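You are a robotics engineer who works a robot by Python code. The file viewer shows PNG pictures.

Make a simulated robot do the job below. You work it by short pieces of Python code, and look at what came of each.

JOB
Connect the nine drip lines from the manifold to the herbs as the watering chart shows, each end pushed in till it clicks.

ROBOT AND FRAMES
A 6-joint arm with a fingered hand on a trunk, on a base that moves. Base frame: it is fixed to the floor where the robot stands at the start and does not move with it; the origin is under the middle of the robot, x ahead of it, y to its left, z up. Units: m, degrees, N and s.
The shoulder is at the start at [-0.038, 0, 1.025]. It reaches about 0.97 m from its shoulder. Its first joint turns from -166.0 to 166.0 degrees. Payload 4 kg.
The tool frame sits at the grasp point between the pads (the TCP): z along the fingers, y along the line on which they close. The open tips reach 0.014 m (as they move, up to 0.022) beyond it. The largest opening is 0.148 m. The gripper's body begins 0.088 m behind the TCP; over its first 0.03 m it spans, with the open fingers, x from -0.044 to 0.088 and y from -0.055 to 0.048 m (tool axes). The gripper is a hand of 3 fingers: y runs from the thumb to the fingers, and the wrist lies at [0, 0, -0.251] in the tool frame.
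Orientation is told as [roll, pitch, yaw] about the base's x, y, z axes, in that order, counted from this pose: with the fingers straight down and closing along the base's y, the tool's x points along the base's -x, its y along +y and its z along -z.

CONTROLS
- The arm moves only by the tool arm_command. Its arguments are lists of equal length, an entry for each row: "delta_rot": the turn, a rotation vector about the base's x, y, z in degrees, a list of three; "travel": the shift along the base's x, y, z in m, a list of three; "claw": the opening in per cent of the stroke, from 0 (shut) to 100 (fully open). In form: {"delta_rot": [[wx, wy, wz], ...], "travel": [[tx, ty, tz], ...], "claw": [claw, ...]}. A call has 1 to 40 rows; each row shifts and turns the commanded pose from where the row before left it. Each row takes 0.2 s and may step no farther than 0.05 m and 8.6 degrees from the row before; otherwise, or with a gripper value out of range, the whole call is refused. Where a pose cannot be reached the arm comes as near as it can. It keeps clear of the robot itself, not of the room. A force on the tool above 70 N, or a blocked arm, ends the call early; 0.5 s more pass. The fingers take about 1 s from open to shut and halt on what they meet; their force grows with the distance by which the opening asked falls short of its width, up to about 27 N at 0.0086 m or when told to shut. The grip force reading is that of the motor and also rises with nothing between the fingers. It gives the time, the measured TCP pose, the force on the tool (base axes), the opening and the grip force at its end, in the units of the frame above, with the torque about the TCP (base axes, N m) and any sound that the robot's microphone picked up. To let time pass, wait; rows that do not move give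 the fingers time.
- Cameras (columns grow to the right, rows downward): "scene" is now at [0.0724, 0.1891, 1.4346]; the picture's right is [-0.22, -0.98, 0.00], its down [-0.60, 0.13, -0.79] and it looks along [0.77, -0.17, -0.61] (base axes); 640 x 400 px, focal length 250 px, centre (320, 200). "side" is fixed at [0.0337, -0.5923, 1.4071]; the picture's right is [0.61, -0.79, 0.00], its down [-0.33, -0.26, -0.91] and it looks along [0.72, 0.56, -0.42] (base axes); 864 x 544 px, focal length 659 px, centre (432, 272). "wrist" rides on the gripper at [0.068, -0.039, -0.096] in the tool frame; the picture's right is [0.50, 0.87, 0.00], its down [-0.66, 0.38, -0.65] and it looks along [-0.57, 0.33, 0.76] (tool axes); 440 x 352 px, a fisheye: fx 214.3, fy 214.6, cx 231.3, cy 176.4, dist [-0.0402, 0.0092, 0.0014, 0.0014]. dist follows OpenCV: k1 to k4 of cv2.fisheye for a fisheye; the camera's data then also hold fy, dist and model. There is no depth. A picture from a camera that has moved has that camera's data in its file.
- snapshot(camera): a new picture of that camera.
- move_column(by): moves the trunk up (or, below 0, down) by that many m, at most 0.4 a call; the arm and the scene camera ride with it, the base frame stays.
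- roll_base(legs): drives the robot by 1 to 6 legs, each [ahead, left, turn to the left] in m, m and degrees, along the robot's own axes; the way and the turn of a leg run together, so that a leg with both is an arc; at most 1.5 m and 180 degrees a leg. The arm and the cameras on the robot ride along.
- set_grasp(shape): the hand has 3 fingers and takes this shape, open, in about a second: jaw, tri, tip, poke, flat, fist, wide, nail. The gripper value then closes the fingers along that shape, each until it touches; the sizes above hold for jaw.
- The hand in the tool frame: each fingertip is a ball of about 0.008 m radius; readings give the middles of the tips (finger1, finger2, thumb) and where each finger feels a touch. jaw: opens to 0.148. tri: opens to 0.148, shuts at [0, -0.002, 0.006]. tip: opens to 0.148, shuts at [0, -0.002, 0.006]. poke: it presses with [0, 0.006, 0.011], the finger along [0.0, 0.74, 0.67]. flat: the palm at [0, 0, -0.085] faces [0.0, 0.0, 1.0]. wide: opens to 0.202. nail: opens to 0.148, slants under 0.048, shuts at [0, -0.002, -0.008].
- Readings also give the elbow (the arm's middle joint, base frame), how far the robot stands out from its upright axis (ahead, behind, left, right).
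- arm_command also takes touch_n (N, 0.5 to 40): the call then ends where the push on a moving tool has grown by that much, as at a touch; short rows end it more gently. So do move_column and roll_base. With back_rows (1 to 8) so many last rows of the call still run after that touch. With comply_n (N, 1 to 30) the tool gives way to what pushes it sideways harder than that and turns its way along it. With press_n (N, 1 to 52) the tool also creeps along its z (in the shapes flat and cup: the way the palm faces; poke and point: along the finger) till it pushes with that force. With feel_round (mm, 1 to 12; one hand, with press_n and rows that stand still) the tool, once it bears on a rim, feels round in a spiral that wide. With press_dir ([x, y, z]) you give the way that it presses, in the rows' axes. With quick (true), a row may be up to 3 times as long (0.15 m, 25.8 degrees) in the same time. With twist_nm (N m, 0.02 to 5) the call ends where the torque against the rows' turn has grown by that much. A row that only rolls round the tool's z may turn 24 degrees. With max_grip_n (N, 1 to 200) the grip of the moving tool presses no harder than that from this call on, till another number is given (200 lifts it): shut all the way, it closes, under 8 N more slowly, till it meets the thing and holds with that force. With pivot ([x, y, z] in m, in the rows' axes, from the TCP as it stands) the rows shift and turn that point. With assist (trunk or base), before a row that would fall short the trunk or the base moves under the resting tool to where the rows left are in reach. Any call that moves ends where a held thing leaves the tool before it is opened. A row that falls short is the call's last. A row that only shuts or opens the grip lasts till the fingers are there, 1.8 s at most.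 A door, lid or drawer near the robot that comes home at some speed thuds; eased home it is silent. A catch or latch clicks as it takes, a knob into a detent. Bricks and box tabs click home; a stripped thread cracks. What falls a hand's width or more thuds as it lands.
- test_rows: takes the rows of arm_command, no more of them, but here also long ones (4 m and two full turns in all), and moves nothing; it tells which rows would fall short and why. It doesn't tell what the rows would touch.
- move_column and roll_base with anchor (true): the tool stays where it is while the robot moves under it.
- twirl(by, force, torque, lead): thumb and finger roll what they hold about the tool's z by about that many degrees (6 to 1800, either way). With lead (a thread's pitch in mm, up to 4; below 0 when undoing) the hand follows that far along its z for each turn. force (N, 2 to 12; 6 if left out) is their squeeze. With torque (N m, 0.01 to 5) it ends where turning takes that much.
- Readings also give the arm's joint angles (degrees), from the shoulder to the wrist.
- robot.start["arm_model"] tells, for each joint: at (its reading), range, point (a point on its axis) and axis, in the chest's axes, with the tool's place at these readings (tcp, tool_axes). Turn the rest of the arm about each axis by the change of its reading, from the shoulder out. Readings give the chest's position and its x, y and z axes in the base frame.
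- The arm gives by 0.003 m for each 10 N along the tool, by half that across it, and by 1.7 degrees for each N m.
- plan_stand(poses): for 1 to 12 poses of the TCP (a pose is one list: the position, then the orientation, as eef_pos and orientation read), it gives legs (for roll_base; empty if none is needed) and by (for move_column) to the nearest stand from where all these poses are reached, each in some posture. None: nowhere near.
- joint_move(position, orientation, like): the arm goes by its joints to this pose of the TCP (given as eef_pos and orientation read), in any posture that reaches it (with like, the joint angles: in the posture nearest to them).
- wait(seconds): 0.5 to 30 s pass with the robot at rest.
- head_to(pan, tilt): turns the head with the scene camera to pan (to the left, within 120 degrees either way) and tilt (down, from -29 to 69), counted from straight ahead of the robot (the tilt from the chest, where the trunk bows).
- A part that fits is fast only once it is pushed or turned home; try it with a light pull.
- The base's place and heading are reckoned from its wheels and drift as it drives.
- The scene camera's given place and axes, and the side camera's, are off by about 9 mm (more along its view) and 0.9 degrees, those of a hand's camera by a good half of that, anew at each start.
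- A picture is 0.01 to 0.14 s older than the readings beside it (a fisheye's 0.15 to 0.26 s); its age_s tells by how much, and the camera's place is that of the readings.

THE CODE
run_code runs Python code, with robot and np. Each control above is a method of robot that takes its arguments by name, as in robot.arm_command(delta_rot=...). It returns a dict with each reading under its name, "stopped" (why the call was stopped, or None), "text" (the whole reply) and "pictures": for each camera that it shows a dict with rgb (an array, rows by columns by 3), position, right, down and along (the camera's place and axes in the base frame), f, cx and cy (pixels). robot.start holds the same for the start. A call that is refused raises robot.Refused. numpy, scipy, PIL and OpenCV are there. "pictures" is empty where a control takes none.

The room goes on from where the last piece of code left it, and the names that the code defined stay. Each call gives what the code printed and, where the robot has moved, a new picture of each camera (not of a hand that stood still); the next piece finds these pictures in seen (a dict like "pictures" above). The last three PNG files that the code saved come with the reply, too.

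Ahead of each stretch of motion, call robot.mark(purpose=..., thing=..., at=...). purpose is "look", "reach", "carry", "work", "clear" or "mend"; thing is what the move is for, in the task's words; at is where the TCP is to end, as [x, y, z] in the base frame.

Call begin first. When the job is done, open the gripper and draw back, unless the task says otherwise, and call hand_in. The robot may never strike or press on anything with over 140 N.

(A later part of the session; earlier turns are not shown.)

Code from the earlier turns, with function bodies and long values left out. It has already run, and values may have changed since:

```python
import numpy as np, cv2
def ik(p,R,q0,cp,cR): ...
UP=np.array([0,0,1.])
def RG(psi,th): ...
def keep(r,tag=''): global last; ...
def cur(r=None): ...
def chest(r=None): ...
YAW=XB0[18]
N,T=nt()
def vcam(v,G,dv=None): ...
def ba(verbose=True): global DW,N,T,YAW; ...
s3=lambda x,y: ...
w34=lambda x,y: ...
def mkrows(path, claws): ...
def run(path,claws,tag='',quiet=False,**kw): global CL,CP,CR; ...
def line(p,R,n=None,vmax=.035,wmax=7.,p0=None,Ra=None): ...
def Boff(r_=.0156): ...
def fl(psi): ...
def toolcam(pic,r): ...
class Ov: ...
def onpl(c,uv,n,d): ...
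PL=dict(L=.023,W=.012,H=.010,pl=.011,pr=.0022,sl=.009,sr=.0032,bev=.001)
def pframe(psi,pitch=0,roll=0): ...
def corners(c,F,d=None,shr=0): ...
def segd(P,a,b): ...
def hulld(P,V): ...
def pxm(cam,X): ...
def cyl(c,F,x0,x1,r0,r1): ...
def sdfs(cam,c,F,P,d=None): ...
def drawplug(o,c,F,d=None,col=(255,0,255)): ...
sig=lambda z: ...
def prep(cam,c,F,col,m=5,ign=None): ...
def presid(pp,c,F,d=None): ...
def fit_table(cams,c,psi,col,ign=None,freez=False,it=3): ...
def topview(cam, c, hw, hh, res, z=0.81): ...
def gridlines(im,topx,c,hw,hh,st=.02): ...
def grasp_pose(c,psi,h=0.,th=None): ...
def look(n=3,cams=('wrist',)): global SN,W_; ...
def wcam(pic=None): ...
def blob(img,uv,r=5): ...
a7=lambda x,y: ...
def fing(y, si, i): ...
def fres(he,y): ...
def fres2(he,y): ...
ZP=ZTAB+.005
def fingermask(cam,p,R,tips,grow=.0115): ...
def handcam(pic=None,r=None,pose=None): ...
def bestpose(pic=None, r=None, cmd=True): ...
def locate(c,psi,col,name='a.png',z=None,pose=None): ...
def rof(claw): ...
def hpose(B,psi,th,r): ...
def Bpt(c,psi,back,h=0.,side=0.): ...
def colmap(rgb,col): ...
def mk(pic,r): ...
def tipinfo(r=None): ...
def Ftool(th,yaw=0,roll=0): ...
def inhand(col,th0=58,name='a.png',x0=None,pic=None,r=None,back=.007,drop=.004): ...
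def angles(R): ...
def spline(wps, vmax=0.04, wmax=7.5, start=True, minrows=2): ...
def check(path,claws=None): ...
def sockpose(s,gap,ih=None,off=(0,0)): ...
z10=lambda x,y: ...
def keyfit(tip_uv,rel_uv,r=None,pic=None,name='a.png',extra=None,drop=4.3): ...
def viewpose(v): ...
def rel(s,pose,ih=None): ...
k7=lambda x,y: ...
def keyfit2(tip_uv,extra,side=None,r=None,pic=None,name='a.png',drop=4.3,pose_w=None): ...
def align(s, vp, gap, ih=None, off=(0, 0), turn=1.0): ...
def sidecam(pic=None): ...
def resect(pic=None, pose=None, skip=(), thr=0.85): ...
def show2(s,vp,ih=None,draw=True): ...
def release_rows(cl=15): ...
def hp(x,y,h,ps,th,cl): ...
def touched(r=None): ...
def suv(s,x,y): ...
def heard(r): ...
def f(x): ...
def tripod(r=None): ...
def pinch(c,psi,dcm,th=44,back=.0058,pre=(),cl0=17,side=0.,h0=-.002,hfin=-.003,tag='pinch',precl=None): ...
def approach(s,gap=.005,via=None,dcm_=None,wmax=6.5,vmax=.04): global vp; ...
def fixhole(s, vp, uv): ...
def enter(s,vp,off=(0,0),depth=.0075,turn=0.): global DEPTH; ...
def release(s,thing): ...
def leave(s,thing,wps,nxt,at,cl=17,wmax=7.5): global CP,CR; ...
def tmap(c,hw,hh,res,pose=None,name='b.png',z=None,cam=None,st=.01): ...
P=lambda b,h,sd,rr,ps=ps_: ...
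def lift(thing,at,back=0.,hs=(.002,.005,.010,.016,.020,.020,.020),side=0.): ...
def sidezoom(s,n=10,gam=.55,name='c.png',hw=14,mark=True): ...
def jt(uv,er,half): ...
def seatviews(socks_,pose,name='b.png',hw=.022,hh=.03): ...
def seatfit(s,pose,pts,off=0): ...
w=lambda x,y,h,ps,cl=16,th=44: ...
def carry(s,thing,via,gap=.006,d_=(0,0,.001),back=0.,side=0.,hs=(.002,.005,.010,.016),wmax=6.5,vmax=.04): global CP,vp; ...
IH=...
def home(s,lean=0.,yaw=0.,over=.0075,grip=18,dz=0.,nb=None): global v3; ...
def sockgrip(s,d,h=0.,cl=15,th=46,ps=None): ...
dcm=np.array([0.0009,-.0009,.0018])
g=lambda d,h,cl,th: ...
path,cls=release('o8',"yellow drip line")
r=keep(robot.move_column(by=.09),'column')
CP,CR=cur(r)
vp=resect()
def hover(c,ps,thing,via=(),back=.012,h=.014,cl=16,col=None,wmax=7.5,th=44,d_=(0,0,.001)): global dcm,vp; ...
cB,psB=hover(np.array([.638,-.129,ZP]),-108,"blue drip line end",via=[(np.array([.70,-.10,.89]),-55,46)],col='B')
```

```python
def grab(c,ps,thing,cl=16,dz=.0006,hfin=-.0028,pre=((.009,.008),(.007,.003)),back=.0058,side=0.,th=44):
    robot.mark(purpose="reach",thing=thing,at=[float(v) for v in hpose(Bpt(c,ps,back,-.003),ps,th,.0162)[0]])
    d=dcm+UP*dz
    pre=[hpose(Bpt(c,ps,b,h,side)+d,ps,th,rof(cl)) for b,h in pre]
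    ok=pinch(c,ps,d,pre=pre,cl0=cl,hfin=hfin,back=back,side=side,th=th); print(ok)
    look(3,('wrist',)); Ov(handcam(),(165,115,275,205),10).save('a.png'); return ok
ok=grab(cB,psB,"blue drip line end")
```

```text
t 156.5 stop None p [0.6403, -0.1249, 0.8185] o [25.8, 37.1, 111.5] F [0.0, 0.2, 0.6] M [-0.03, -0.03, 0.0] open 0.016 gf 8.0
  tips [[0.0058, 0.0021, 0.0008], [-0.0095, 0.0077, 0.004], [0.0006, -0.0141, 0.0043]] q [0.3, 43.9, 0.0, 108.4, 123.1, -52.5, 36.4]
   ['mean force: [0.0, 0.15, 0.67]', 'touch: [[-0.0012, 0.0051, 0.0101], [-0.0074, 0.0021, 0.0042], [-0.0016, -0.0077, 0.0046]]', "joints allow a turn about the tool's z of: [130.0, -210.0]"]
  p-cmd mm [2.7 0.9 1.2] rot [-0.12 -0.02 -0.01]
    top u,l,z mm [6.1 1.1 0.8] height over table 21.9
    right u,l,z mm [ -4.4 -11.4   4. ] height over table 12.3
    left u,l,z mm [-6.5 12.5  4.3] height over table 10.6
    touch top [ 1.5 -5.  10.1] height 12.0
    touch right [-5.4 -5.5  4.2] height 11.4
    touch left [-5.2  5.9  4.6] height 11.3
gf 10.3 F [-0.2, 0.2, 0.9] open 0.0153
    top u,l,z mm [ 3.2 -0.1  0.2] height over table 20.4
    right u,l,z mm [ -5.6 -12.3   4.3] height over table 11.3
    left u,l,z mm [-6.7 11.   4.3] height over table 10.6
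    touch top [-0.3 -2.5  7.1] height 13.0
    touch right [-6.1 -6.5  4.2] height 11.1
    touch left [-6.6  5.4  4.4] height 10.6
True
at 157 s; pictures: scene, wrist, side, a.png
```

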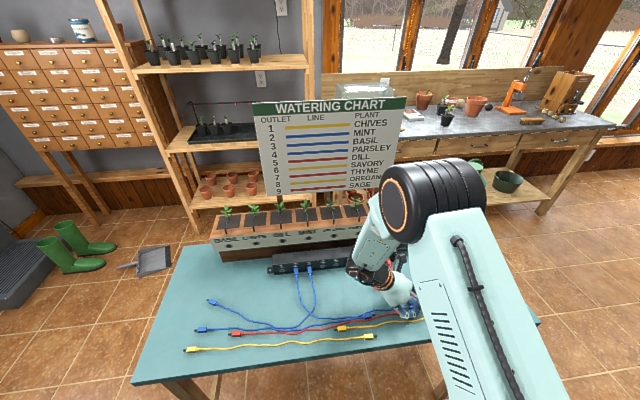

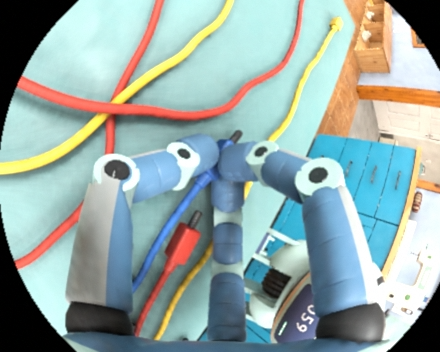

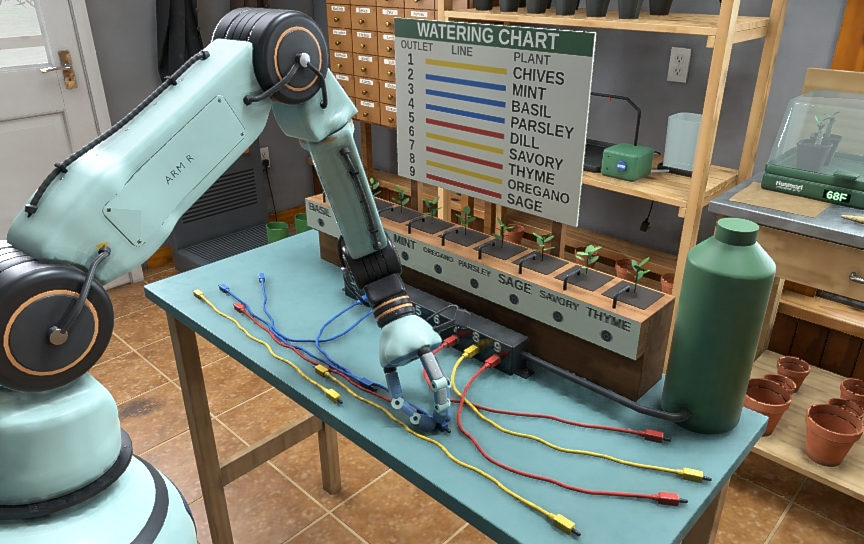

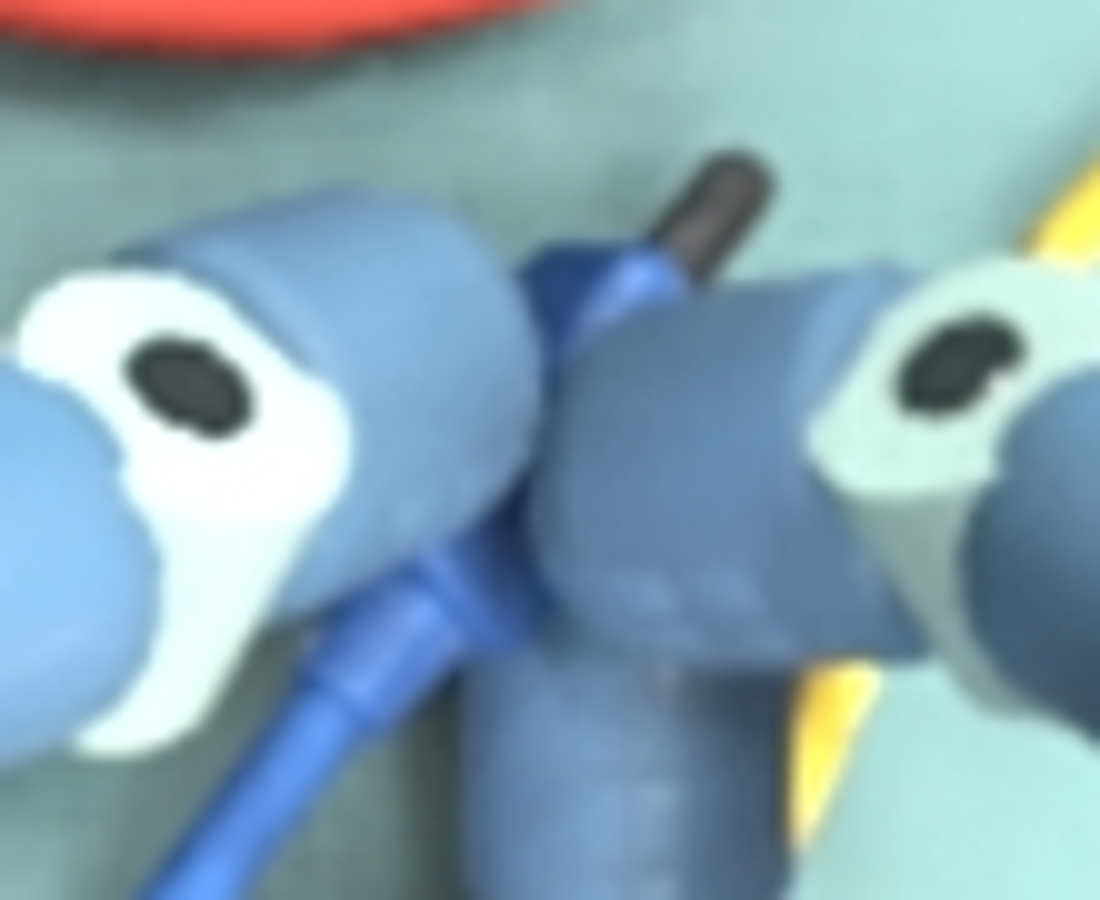

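```python
IH=keyfit2(z10(735,187),[((1,1,1),z10(650,255)),((1,1,-1),z10(550,255)),((-1,-1,1),z10(515,640)),((-1,1,1),z10(428,560))],name='c.png',drop=5)
IH0=dict(IH); x=IH['x'].copy()
def setIH(x):
    tips=np.array(last['fingertips']); B=(tips[1]+tips[2])/2; F=Ftool(*x[:3]); c=B+F@(np.array(x[3:6])*.001)
    return dict(c=c,F=F,tip=c+F[:,0]*(PL['L']/2+PL['pl']),x=np.array(x,float))
IH=setIH([46,1,0,6.5,-1,-5.2])
carry('mint',"blue drip line to MINT",lambda pg,ps,th:[(np.array([.665,-.085,.868]),-90,44),(np.array([.72,.02,.915]),-55,45),(np.array([.775,.15,.926]),-22,th),(np.array([.812,.168,.924]),ps-3,th)],back=.003,d_=(0,0,.0005))
```

```text
in hand: th,yaw,roll,fwd,left,up [43.4  5.5  2.1  6.7 -0.6 -6.1] sd [1.5 1.1 3.5 0.4 0.4 0.8] res [-0.3  0.5  0.2 -0.1  0.4 -1.7  1.1  1.5 -0.7 -0.8 -0.3  1.1  0.3 -0.   0.1 -0.7] tip u,l,z [11.2  1.8 29. ]
23 rows: every row is in reach
fingertips at the last pose, as now bent (base frame): [[0.858, 0.149, 0.923], [0.853, 0.138, 0.914], [0.855, 0.161, 0.913]]
  qmin [-25.  27.   0. 109.  49. -53.  24.] qmax [  0.  43.   0. 122. 124. -23.  37.] max step [3. 2. 0. 3. 8. 4. 2.]
t 162.2 stop None p [0.8551, 0.1486, 0.9201] o [26.9, 38.8, -146.9] F [0.0, 0.2, 0.2] M [0.05, 0.01, 0.02] open 0.0153 gf 10.3
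  tips [[0.0014, 0.0007, -0.001], [-0.0109, 0.0066, 0.0036], [0.0003, -0.0131, 0.0053]] q [-15.3, 31.5, 0.0, 110.9, 49.7, -22.1, 26.6]
   ['mean force: [0.27, 0.38, -0.23]', 'touch: [-, [-0.0089, 0.0021, 0.0043], [-0.0025, -0.0095, 0.005]]', "joints allow a turn about the tool's z of: [140.0, -200.0]"]
  p-cmd mm [ 1.8 -0.4  0.1] rot [ 0.46 -0.02  0.03]
    top u,l,z mm [ 1.6  0.1 -1. ] height over table 121.6
    right u,l,z mm [ -6.1 -11.2   3.6] height over table 112.8
    left u,l,z mm [-6.3 11.5  5.3] height over table 111.7
    touch right [-6.7 -6.3  4.3] height 112.0
    touch left [-6.9  7.   5. ] height 111.4
rings ['dill', 'mint'] corr [-0.03 -0.    0.07 -1.07  0.    0.57] rms 0.55
mint tip: gap 5.8 right 0.2 up 1.7 mm; axis right -0.1 up 0.0 deg
wrist origin (185, 95) x10; side origin (np.int64(374), np.int64(235)) x20 from column 900
at 163 s; pictures: scene, wrist, side, b.png, a.png, c.png
```

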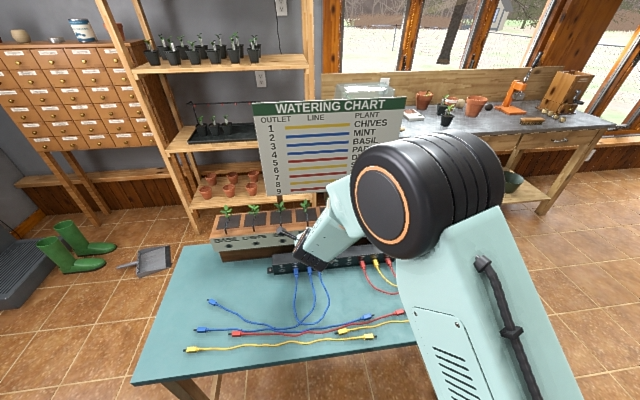

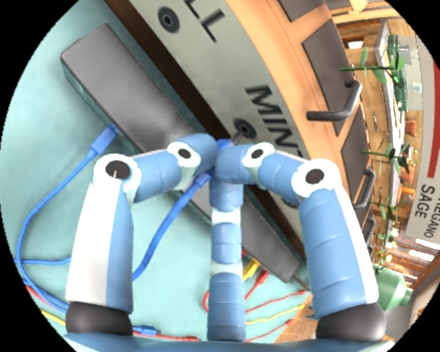

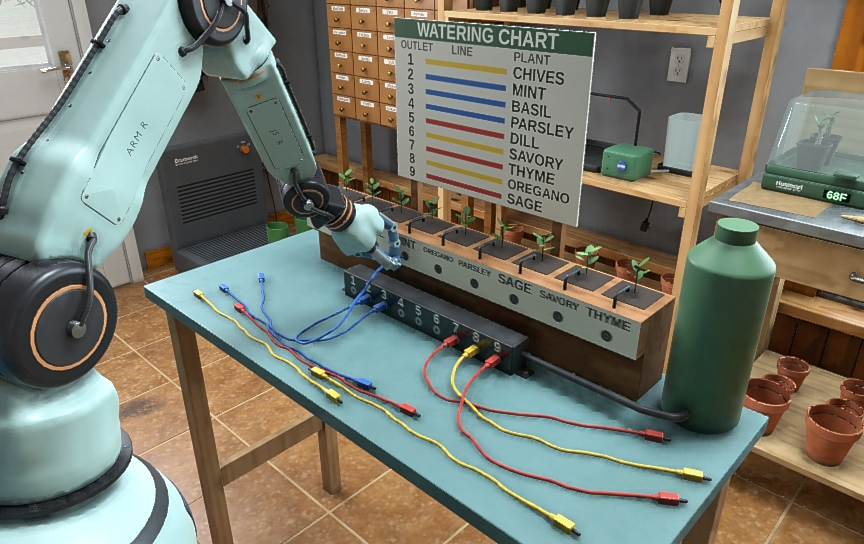

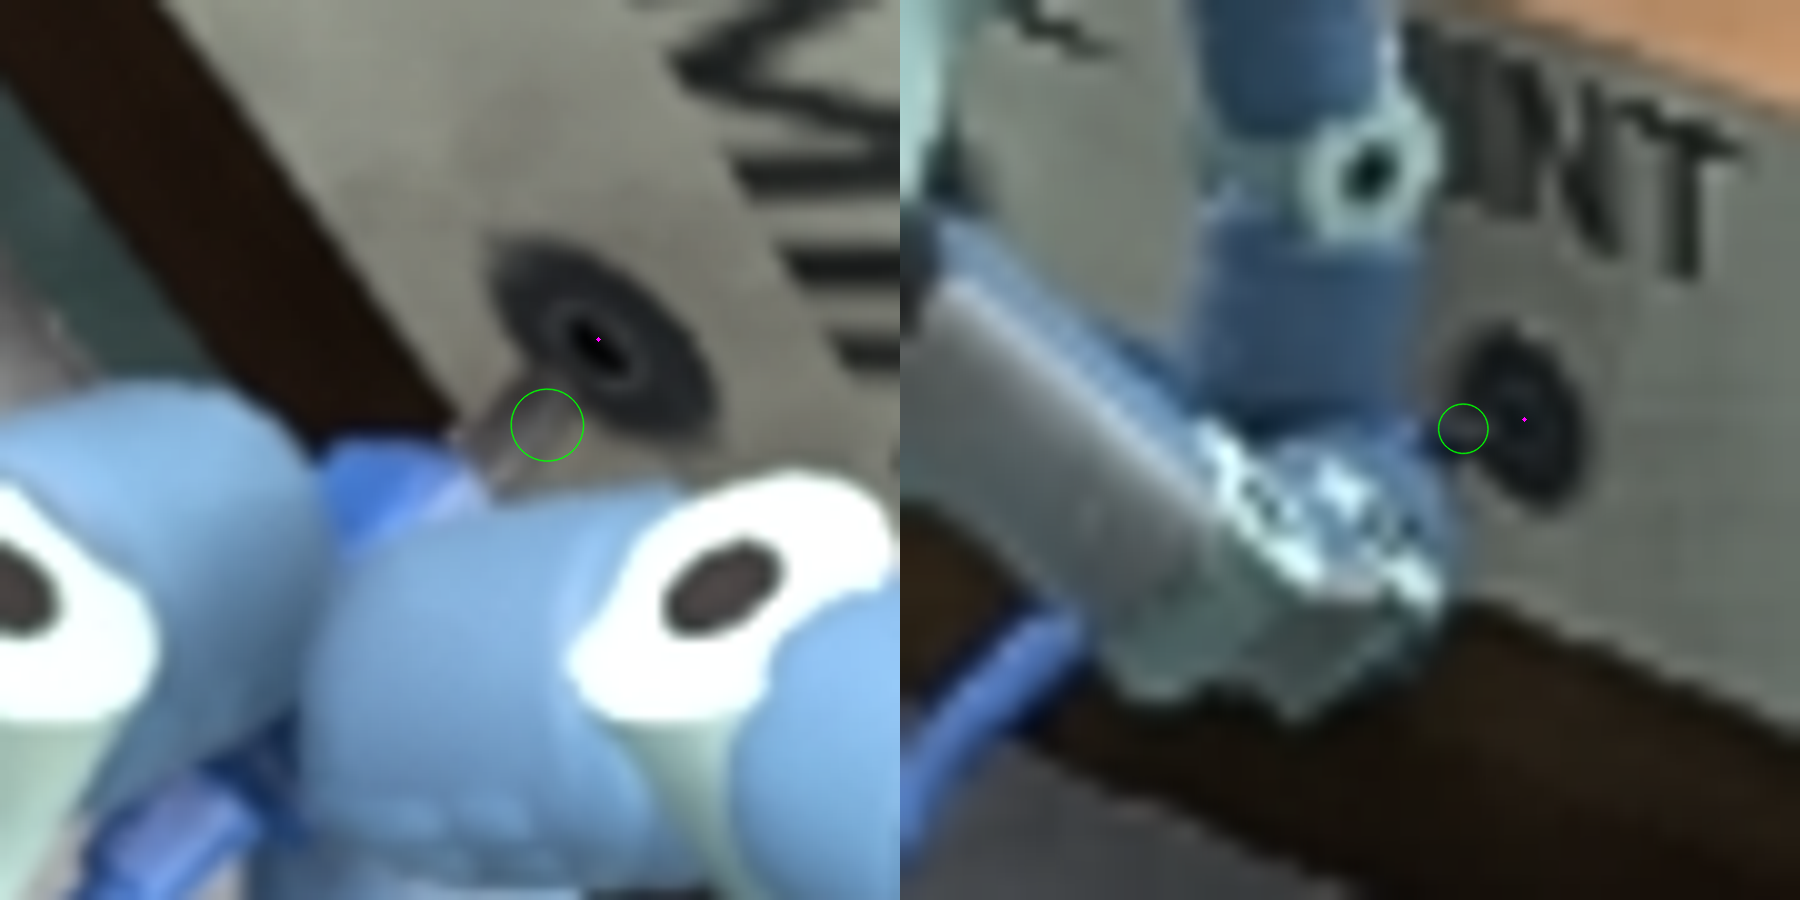

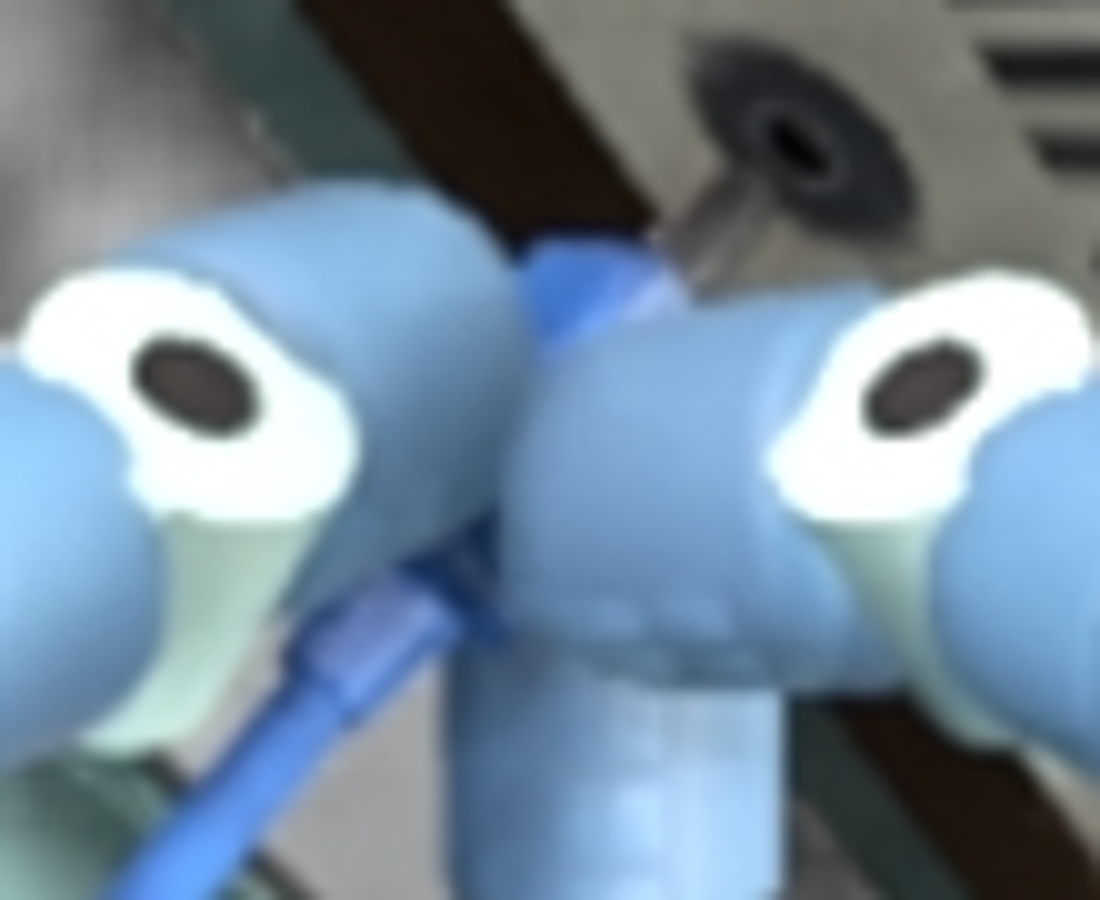

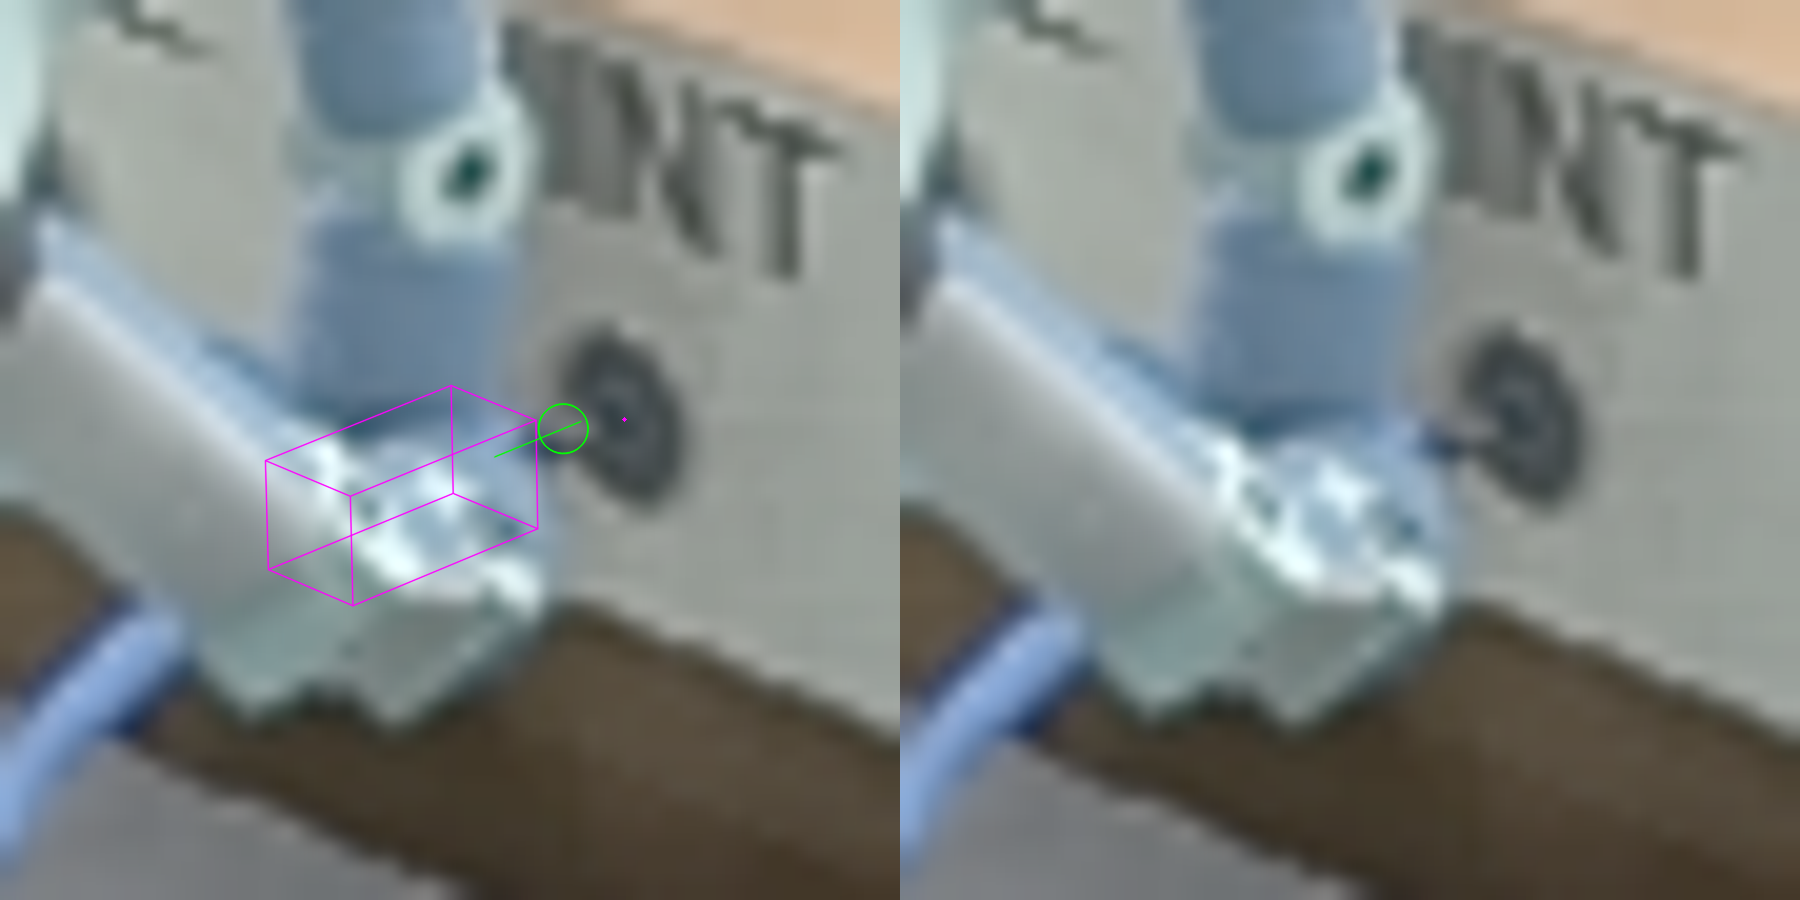

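```python
vp=fixhole('mint',vp,z10(798,143))
IH=keyfit2(z10(742,198),[((1,1,1),z10(648,252)),((1,1,-1),z10(548,248)),((-1,-1,1),z10(500,636)),((-1,1,1),z10(415,556))],side=suv('mint',1470,431),pose_w=vp,drop=5,name='c.png')
t=rel('mint',vp)
```

```text
hole shift mm [0.18 0.11 0.04]
in hand: th,yaw,roll,fwd,left,up [43.1  2.3  0.3  6.8 -1.  -6.8] sd [1.4 1.1 3.5 0.3 0.4 0.7] res [-0.7  0.6 -1.3 -0.8  0.4  0.2  1.1 -0.7  1.1  1.1 -0.5 -2.1 -0.3  0.5  0.  -0.  -0.6 -1.2] tip u,l,z [10.9  0.4 29.8]
mint tip: gap 4.9 right -1.4 up 1.5 mm; axis right -1.4 up 2.9 deg
at 163 s; pictures: c.png
```

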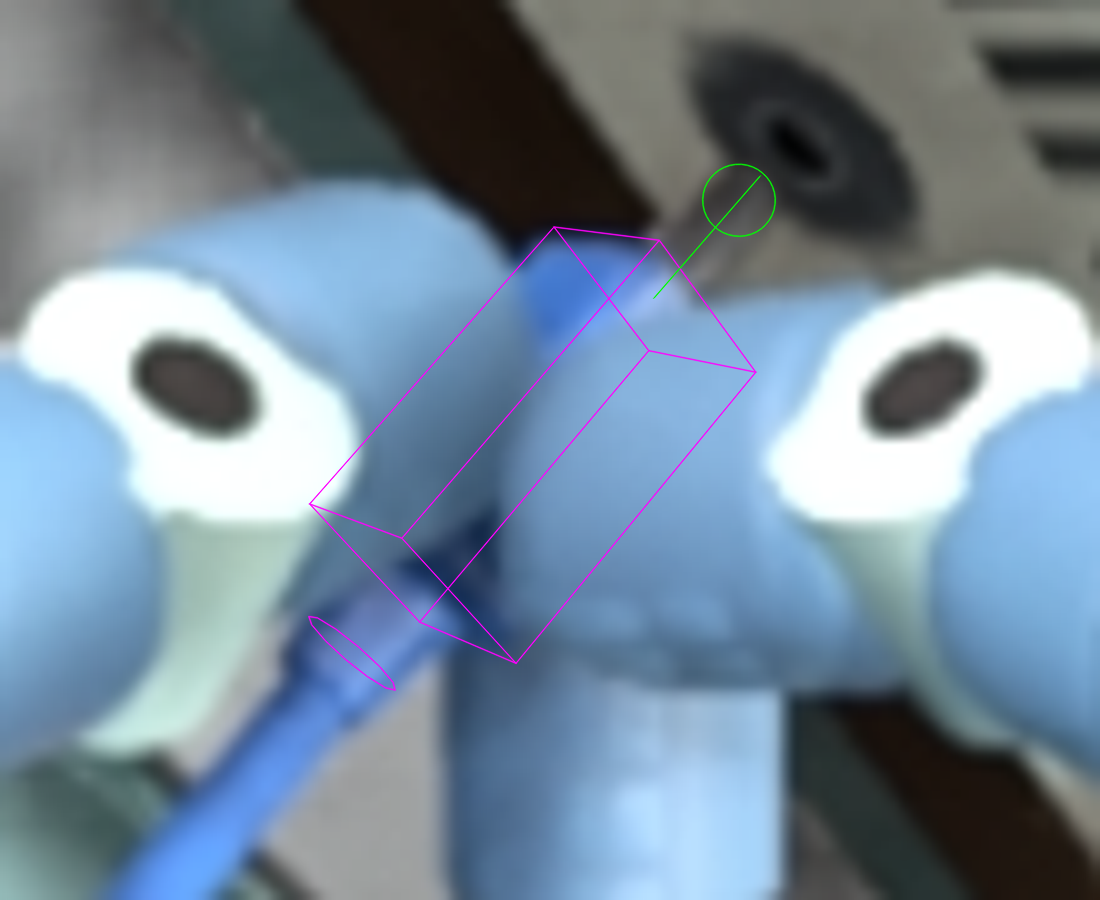

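```python
robot.mark(purpose="work",thing="blue drip line into MINT",at=[float(v) for v in vp[0]+N*.016])
v2=enter('mint',vp,off=(-.0002,-.0005))
```

```text
t 165.1 stop stopped in row 5: the force on the tool changed by as much as was asked; the commanded pose now lies on the row's line, as far along as the tool got p [0.8602, 0.1473, 0.9182] o [26.9, 38.8, -147.0] F [-2.1, 0.9, -0.7] M [0.01, 0.01, -0.01] open 0.0147 gf 9.8
  tips [[0.0014, 0.001, -0.0004], [-0.0111, 0.0059, 0.0046], [0.0003, -0.0131, 0.0053]] q [-14.9, 32.2, 0.0, 109.9, 49.7, -21.7, 26.4]
   ['touch: [-, [-0.0094, 0.0019, 0.0042], [-0.0033, -0.0085, 0.0046]]', "joints allow a turn about the tool's z of: [140.0, -200.0]", "stopped in row 5: the force on the tool changed by as much as was asked; the commanded pose now lies on the row's line, as far along as the tool got"]
  p-cmd mm [-5.3  0.7  0.2] rot [ 0.46 -0.02 -0.07]
    top u,l,z mm [ 1.7 -0.2 -0.4] height over table 119.4
    right u,l,z mm [ -6.7 -10.7   4.6] height over table 109.8
    left u,l,z mm [-6.3 11.5  5.3] height over table 109.8
    touch right [-7.2 -6.3  4.2] height 109.8
    touch left [-7.1  5.7  4.6] height 109.6
rings ['dill', 'oreg'] corr [-0.09  0.01  0.07 -1.15 -0.32  0.01] rms 0.55
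mint tip: gap -0.7 right -0.1 up -1.1 mm; axis right -1.4 up 2.9 deg
at 165 s; pictures: scene, wrist, side, a.png
```

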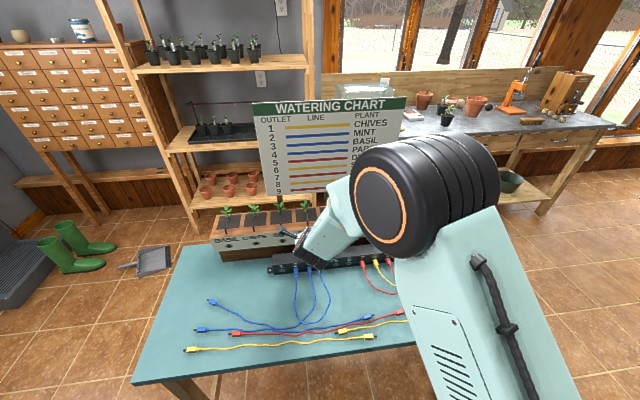

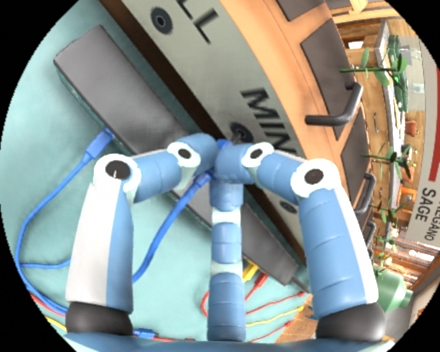

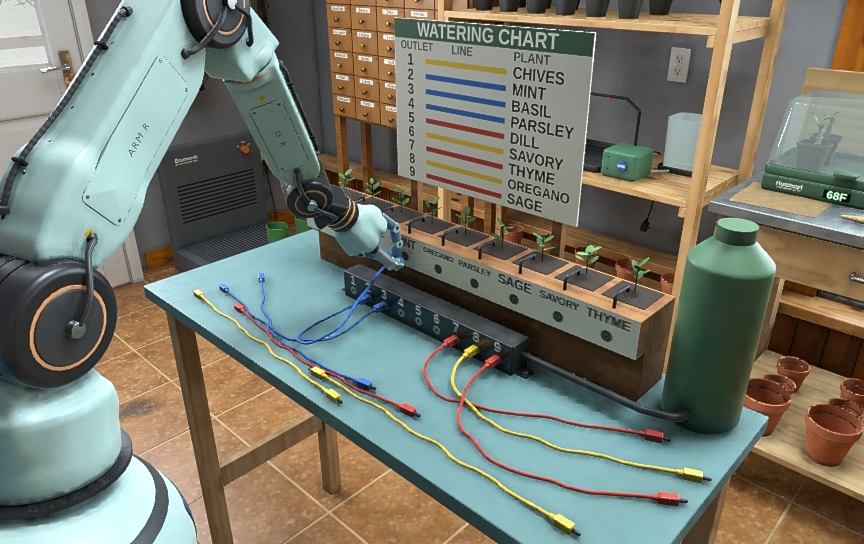

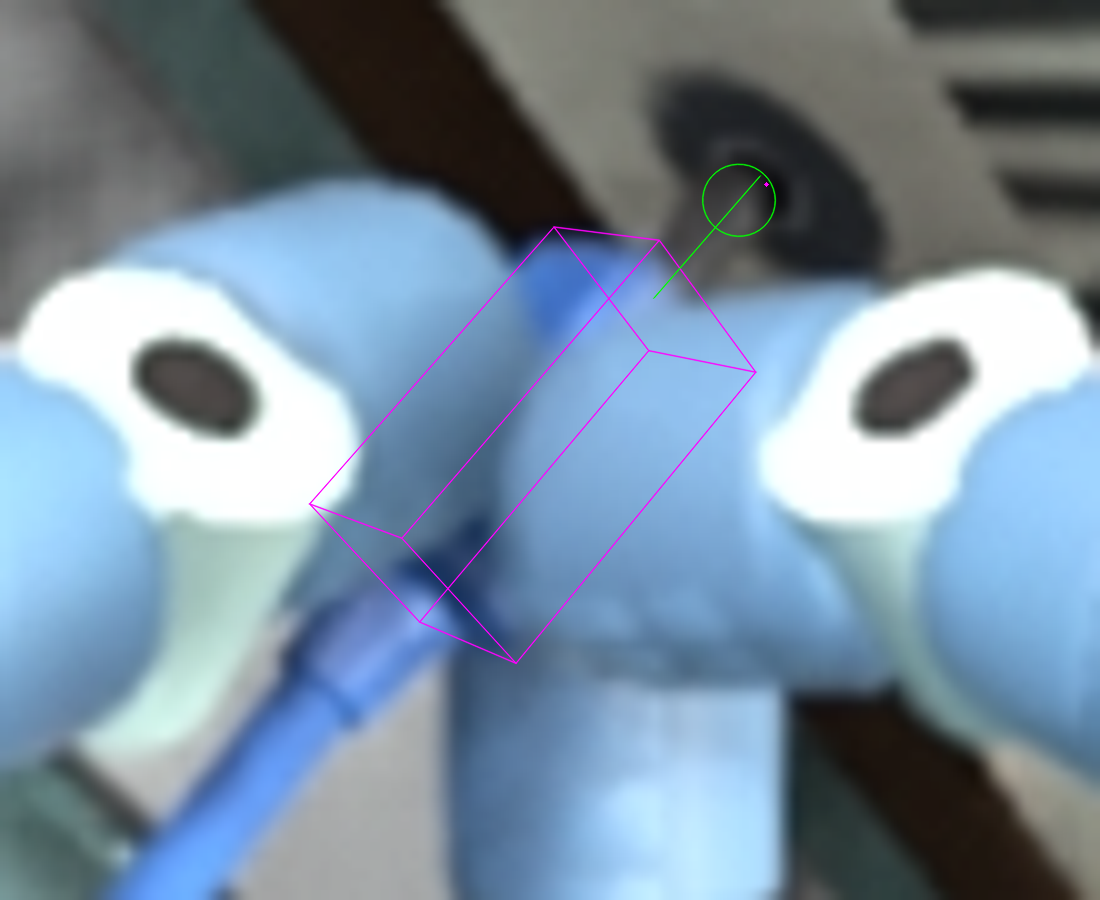

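```python
vp=fixhole('mint',v2,z10(761,186))
IH1=IH; IH=keyfit2(z10(735,204),[((1,1,1),z10(640,256)),((1,1,-1),z10(545,250)),((-1,-1,1),z10(497,640)),((-1,1,1),z10(412,558))],drop=6,name='a.png')
rel('mint',vp); sidezoom('mint'); print(robot.wait(seconds=.5)['text'][:200])
```

```text
hole shift mm [ 0.24 -0.15  0.24]
in hand: th,yaw,roll,fwd,left,up [43.   2.5  1.   5.8 -0.8 -5.7] sd [1.5 1.1 3.5 0.4 0.4 0.8] res [-0.5 -0.1  0.6  0.3  0.6 -0.5  0.6  1.5 -1.  -1.4 -0.4  0.5  0.1 -0.2 -0.3  0.2] tip u,l,z [10.7  0.9 28.8]
mint tip: gap -0.1 right -0.5 up -0.3 mm; axis right -1.6 up 3.0 deg
time: 165.9
eef_pos: [0.8602, 0.1474, 0.9183]
orientation: [26.9, 38.8, -147.0]
ft_force: [-1.3, -0.5, 0.5]
mean force: [-1.41, -0.2, -0.13]
moment: [0.02, 0.0, 0.05]
opening: 0.0147
gripper_force: 10
at 166 s; pictures: scene, wrist, side, a.png, c.png
```

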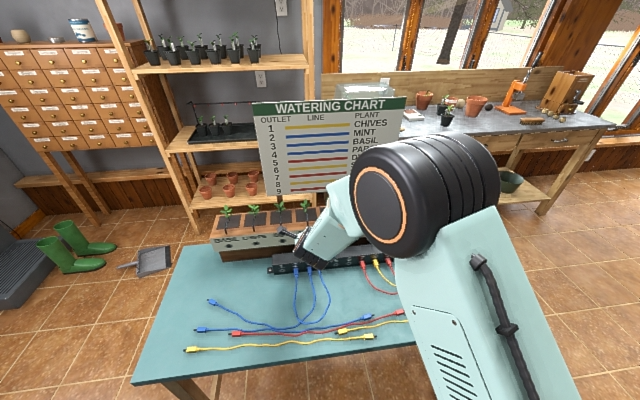

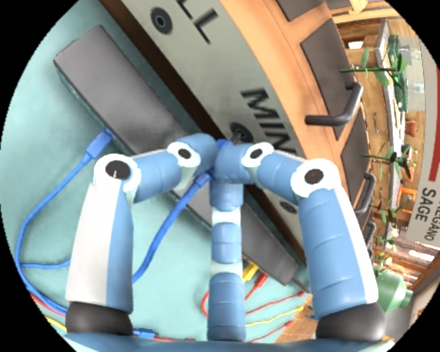

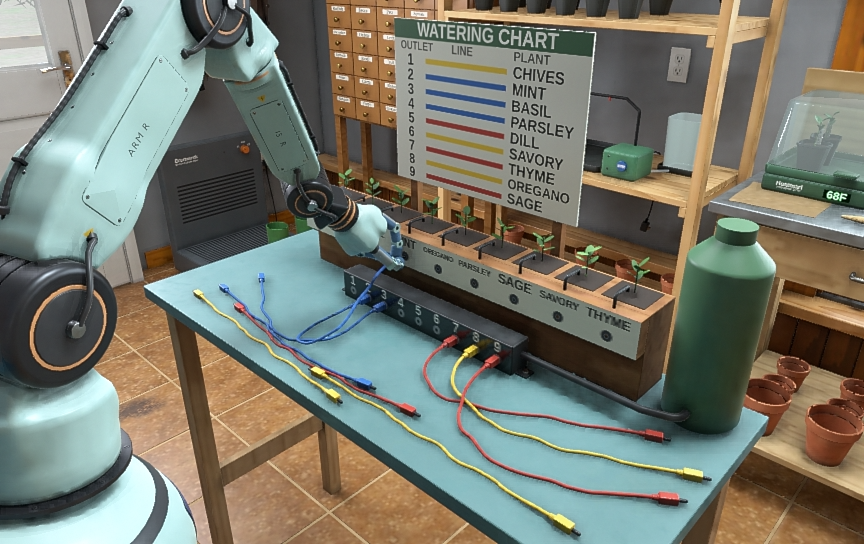

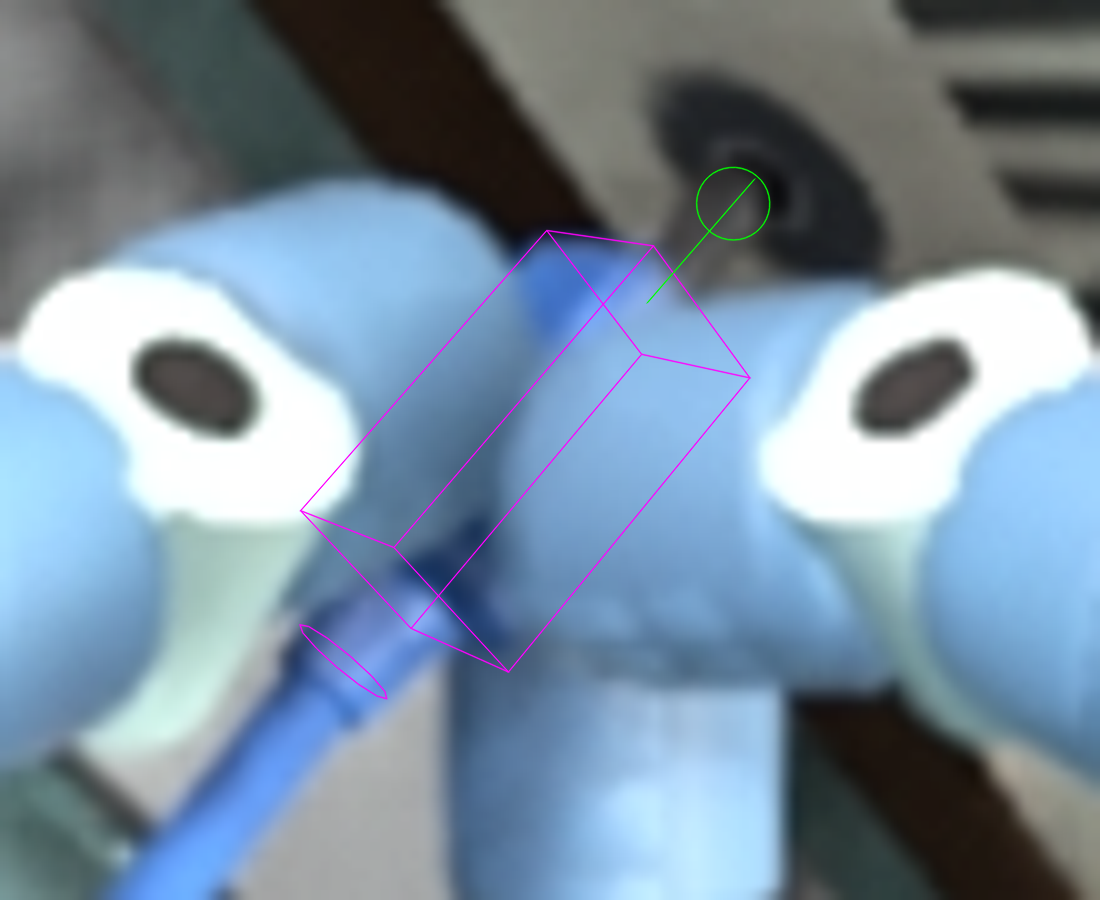

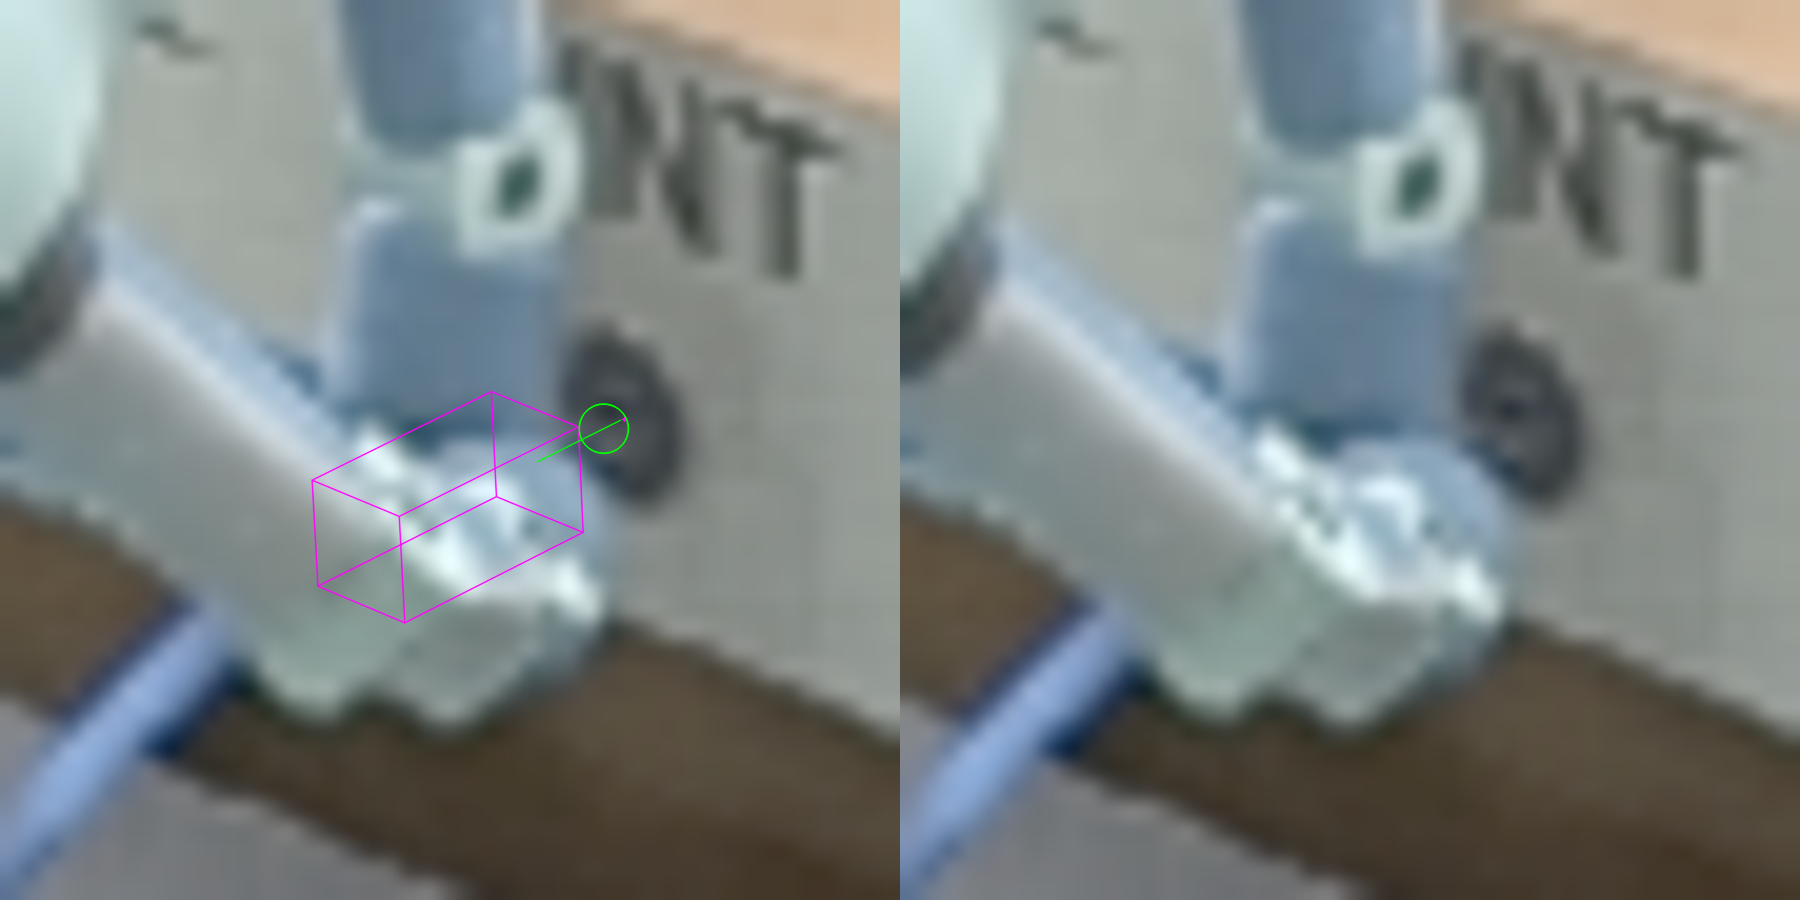

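```python
def nudge(s,dT,dU,back=.0008,depth=.008):
    global DEPTH,v2
    p0=CP.copy(); q=p0+T*dT+UP*dU
    path=[(p0-N*back+(q-p0)*.5,CR),(q-N*back,CR)]+[(q+N*depth*k,CR) for k in (.25,.5,.75,1.)]
    r=run(path,[0]*len(path),'enter',touch_n=4); tipinfo(); look(2,('wrist','side')); v2=resect(); t=rel(s,v2); DEPTH=float(t@N)
    o=Ov(handcam(pose=v2),(165,115,275,205),10); o.dot(DW[s]); drawplug(o,v2[0]+v2[1]@IH['c'],v2[1]@IH['F']); o.save('a.png')
nudge('mint',0,.0014)
```

```text
t 167.7 stop stopped in row 6: the force on the tool changed by as much as was asked; the commanded pose now lies on the row's line, as far along as the tool got p [0.8648, 0.1464, 0.92] o [26.9, 38.8, -147.0] F [-1.3, -0.7, 0.5] M [0.02, -0.03, 0.02] open 0.0141 gf 10.2
  tips [[0.0014, 0.001, -0.0004], [-0.0111, 0.0059, 0.0046], [0.0003, -0.0131, 0.0053]] q [-14.8, 32.4, 0.0, 109.0, 50.6, -21.3, 25.3]
   ['touch: [-, [-0.0079, 0.0018, 0.0039], [-0.0023, -0.0092, 0.0055]]', "joints allow a turn about the tool's z of: [150.0, -200.0]", "stopped in row 6: the force on the tool changed by as much as was asked; the commanded pose now lies on the row's line, as far along as the tool got"]
  p-cmd mm [-3.4 -0.2  0.4] rot [0. 0. 0.]
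    top u,l,z mm [ 1.7 -0.2 -0.4] height over table 121.2
    right u,l,z mm [ -6.7 -10.7   4.6] height over table 111.6
    left u,l,z mm [-6.3 11.5  5.3] height over table 111.6
    touch right [-5.9 -5.5  3.9] height 112.7
    touch left [-6.6  6.8  5.5] height 111.2
rings ['dill', 'oreg'] corr [-0.11  0.02  0.12 -1.2  -0.5   0.04] rms 0.65
mint tip: gap -4.3 right -0.4 up 0.6 mm; axis right -1.6 up 3.0 deg
at 168 s; pictures: scene, wrist, side, a.png
```

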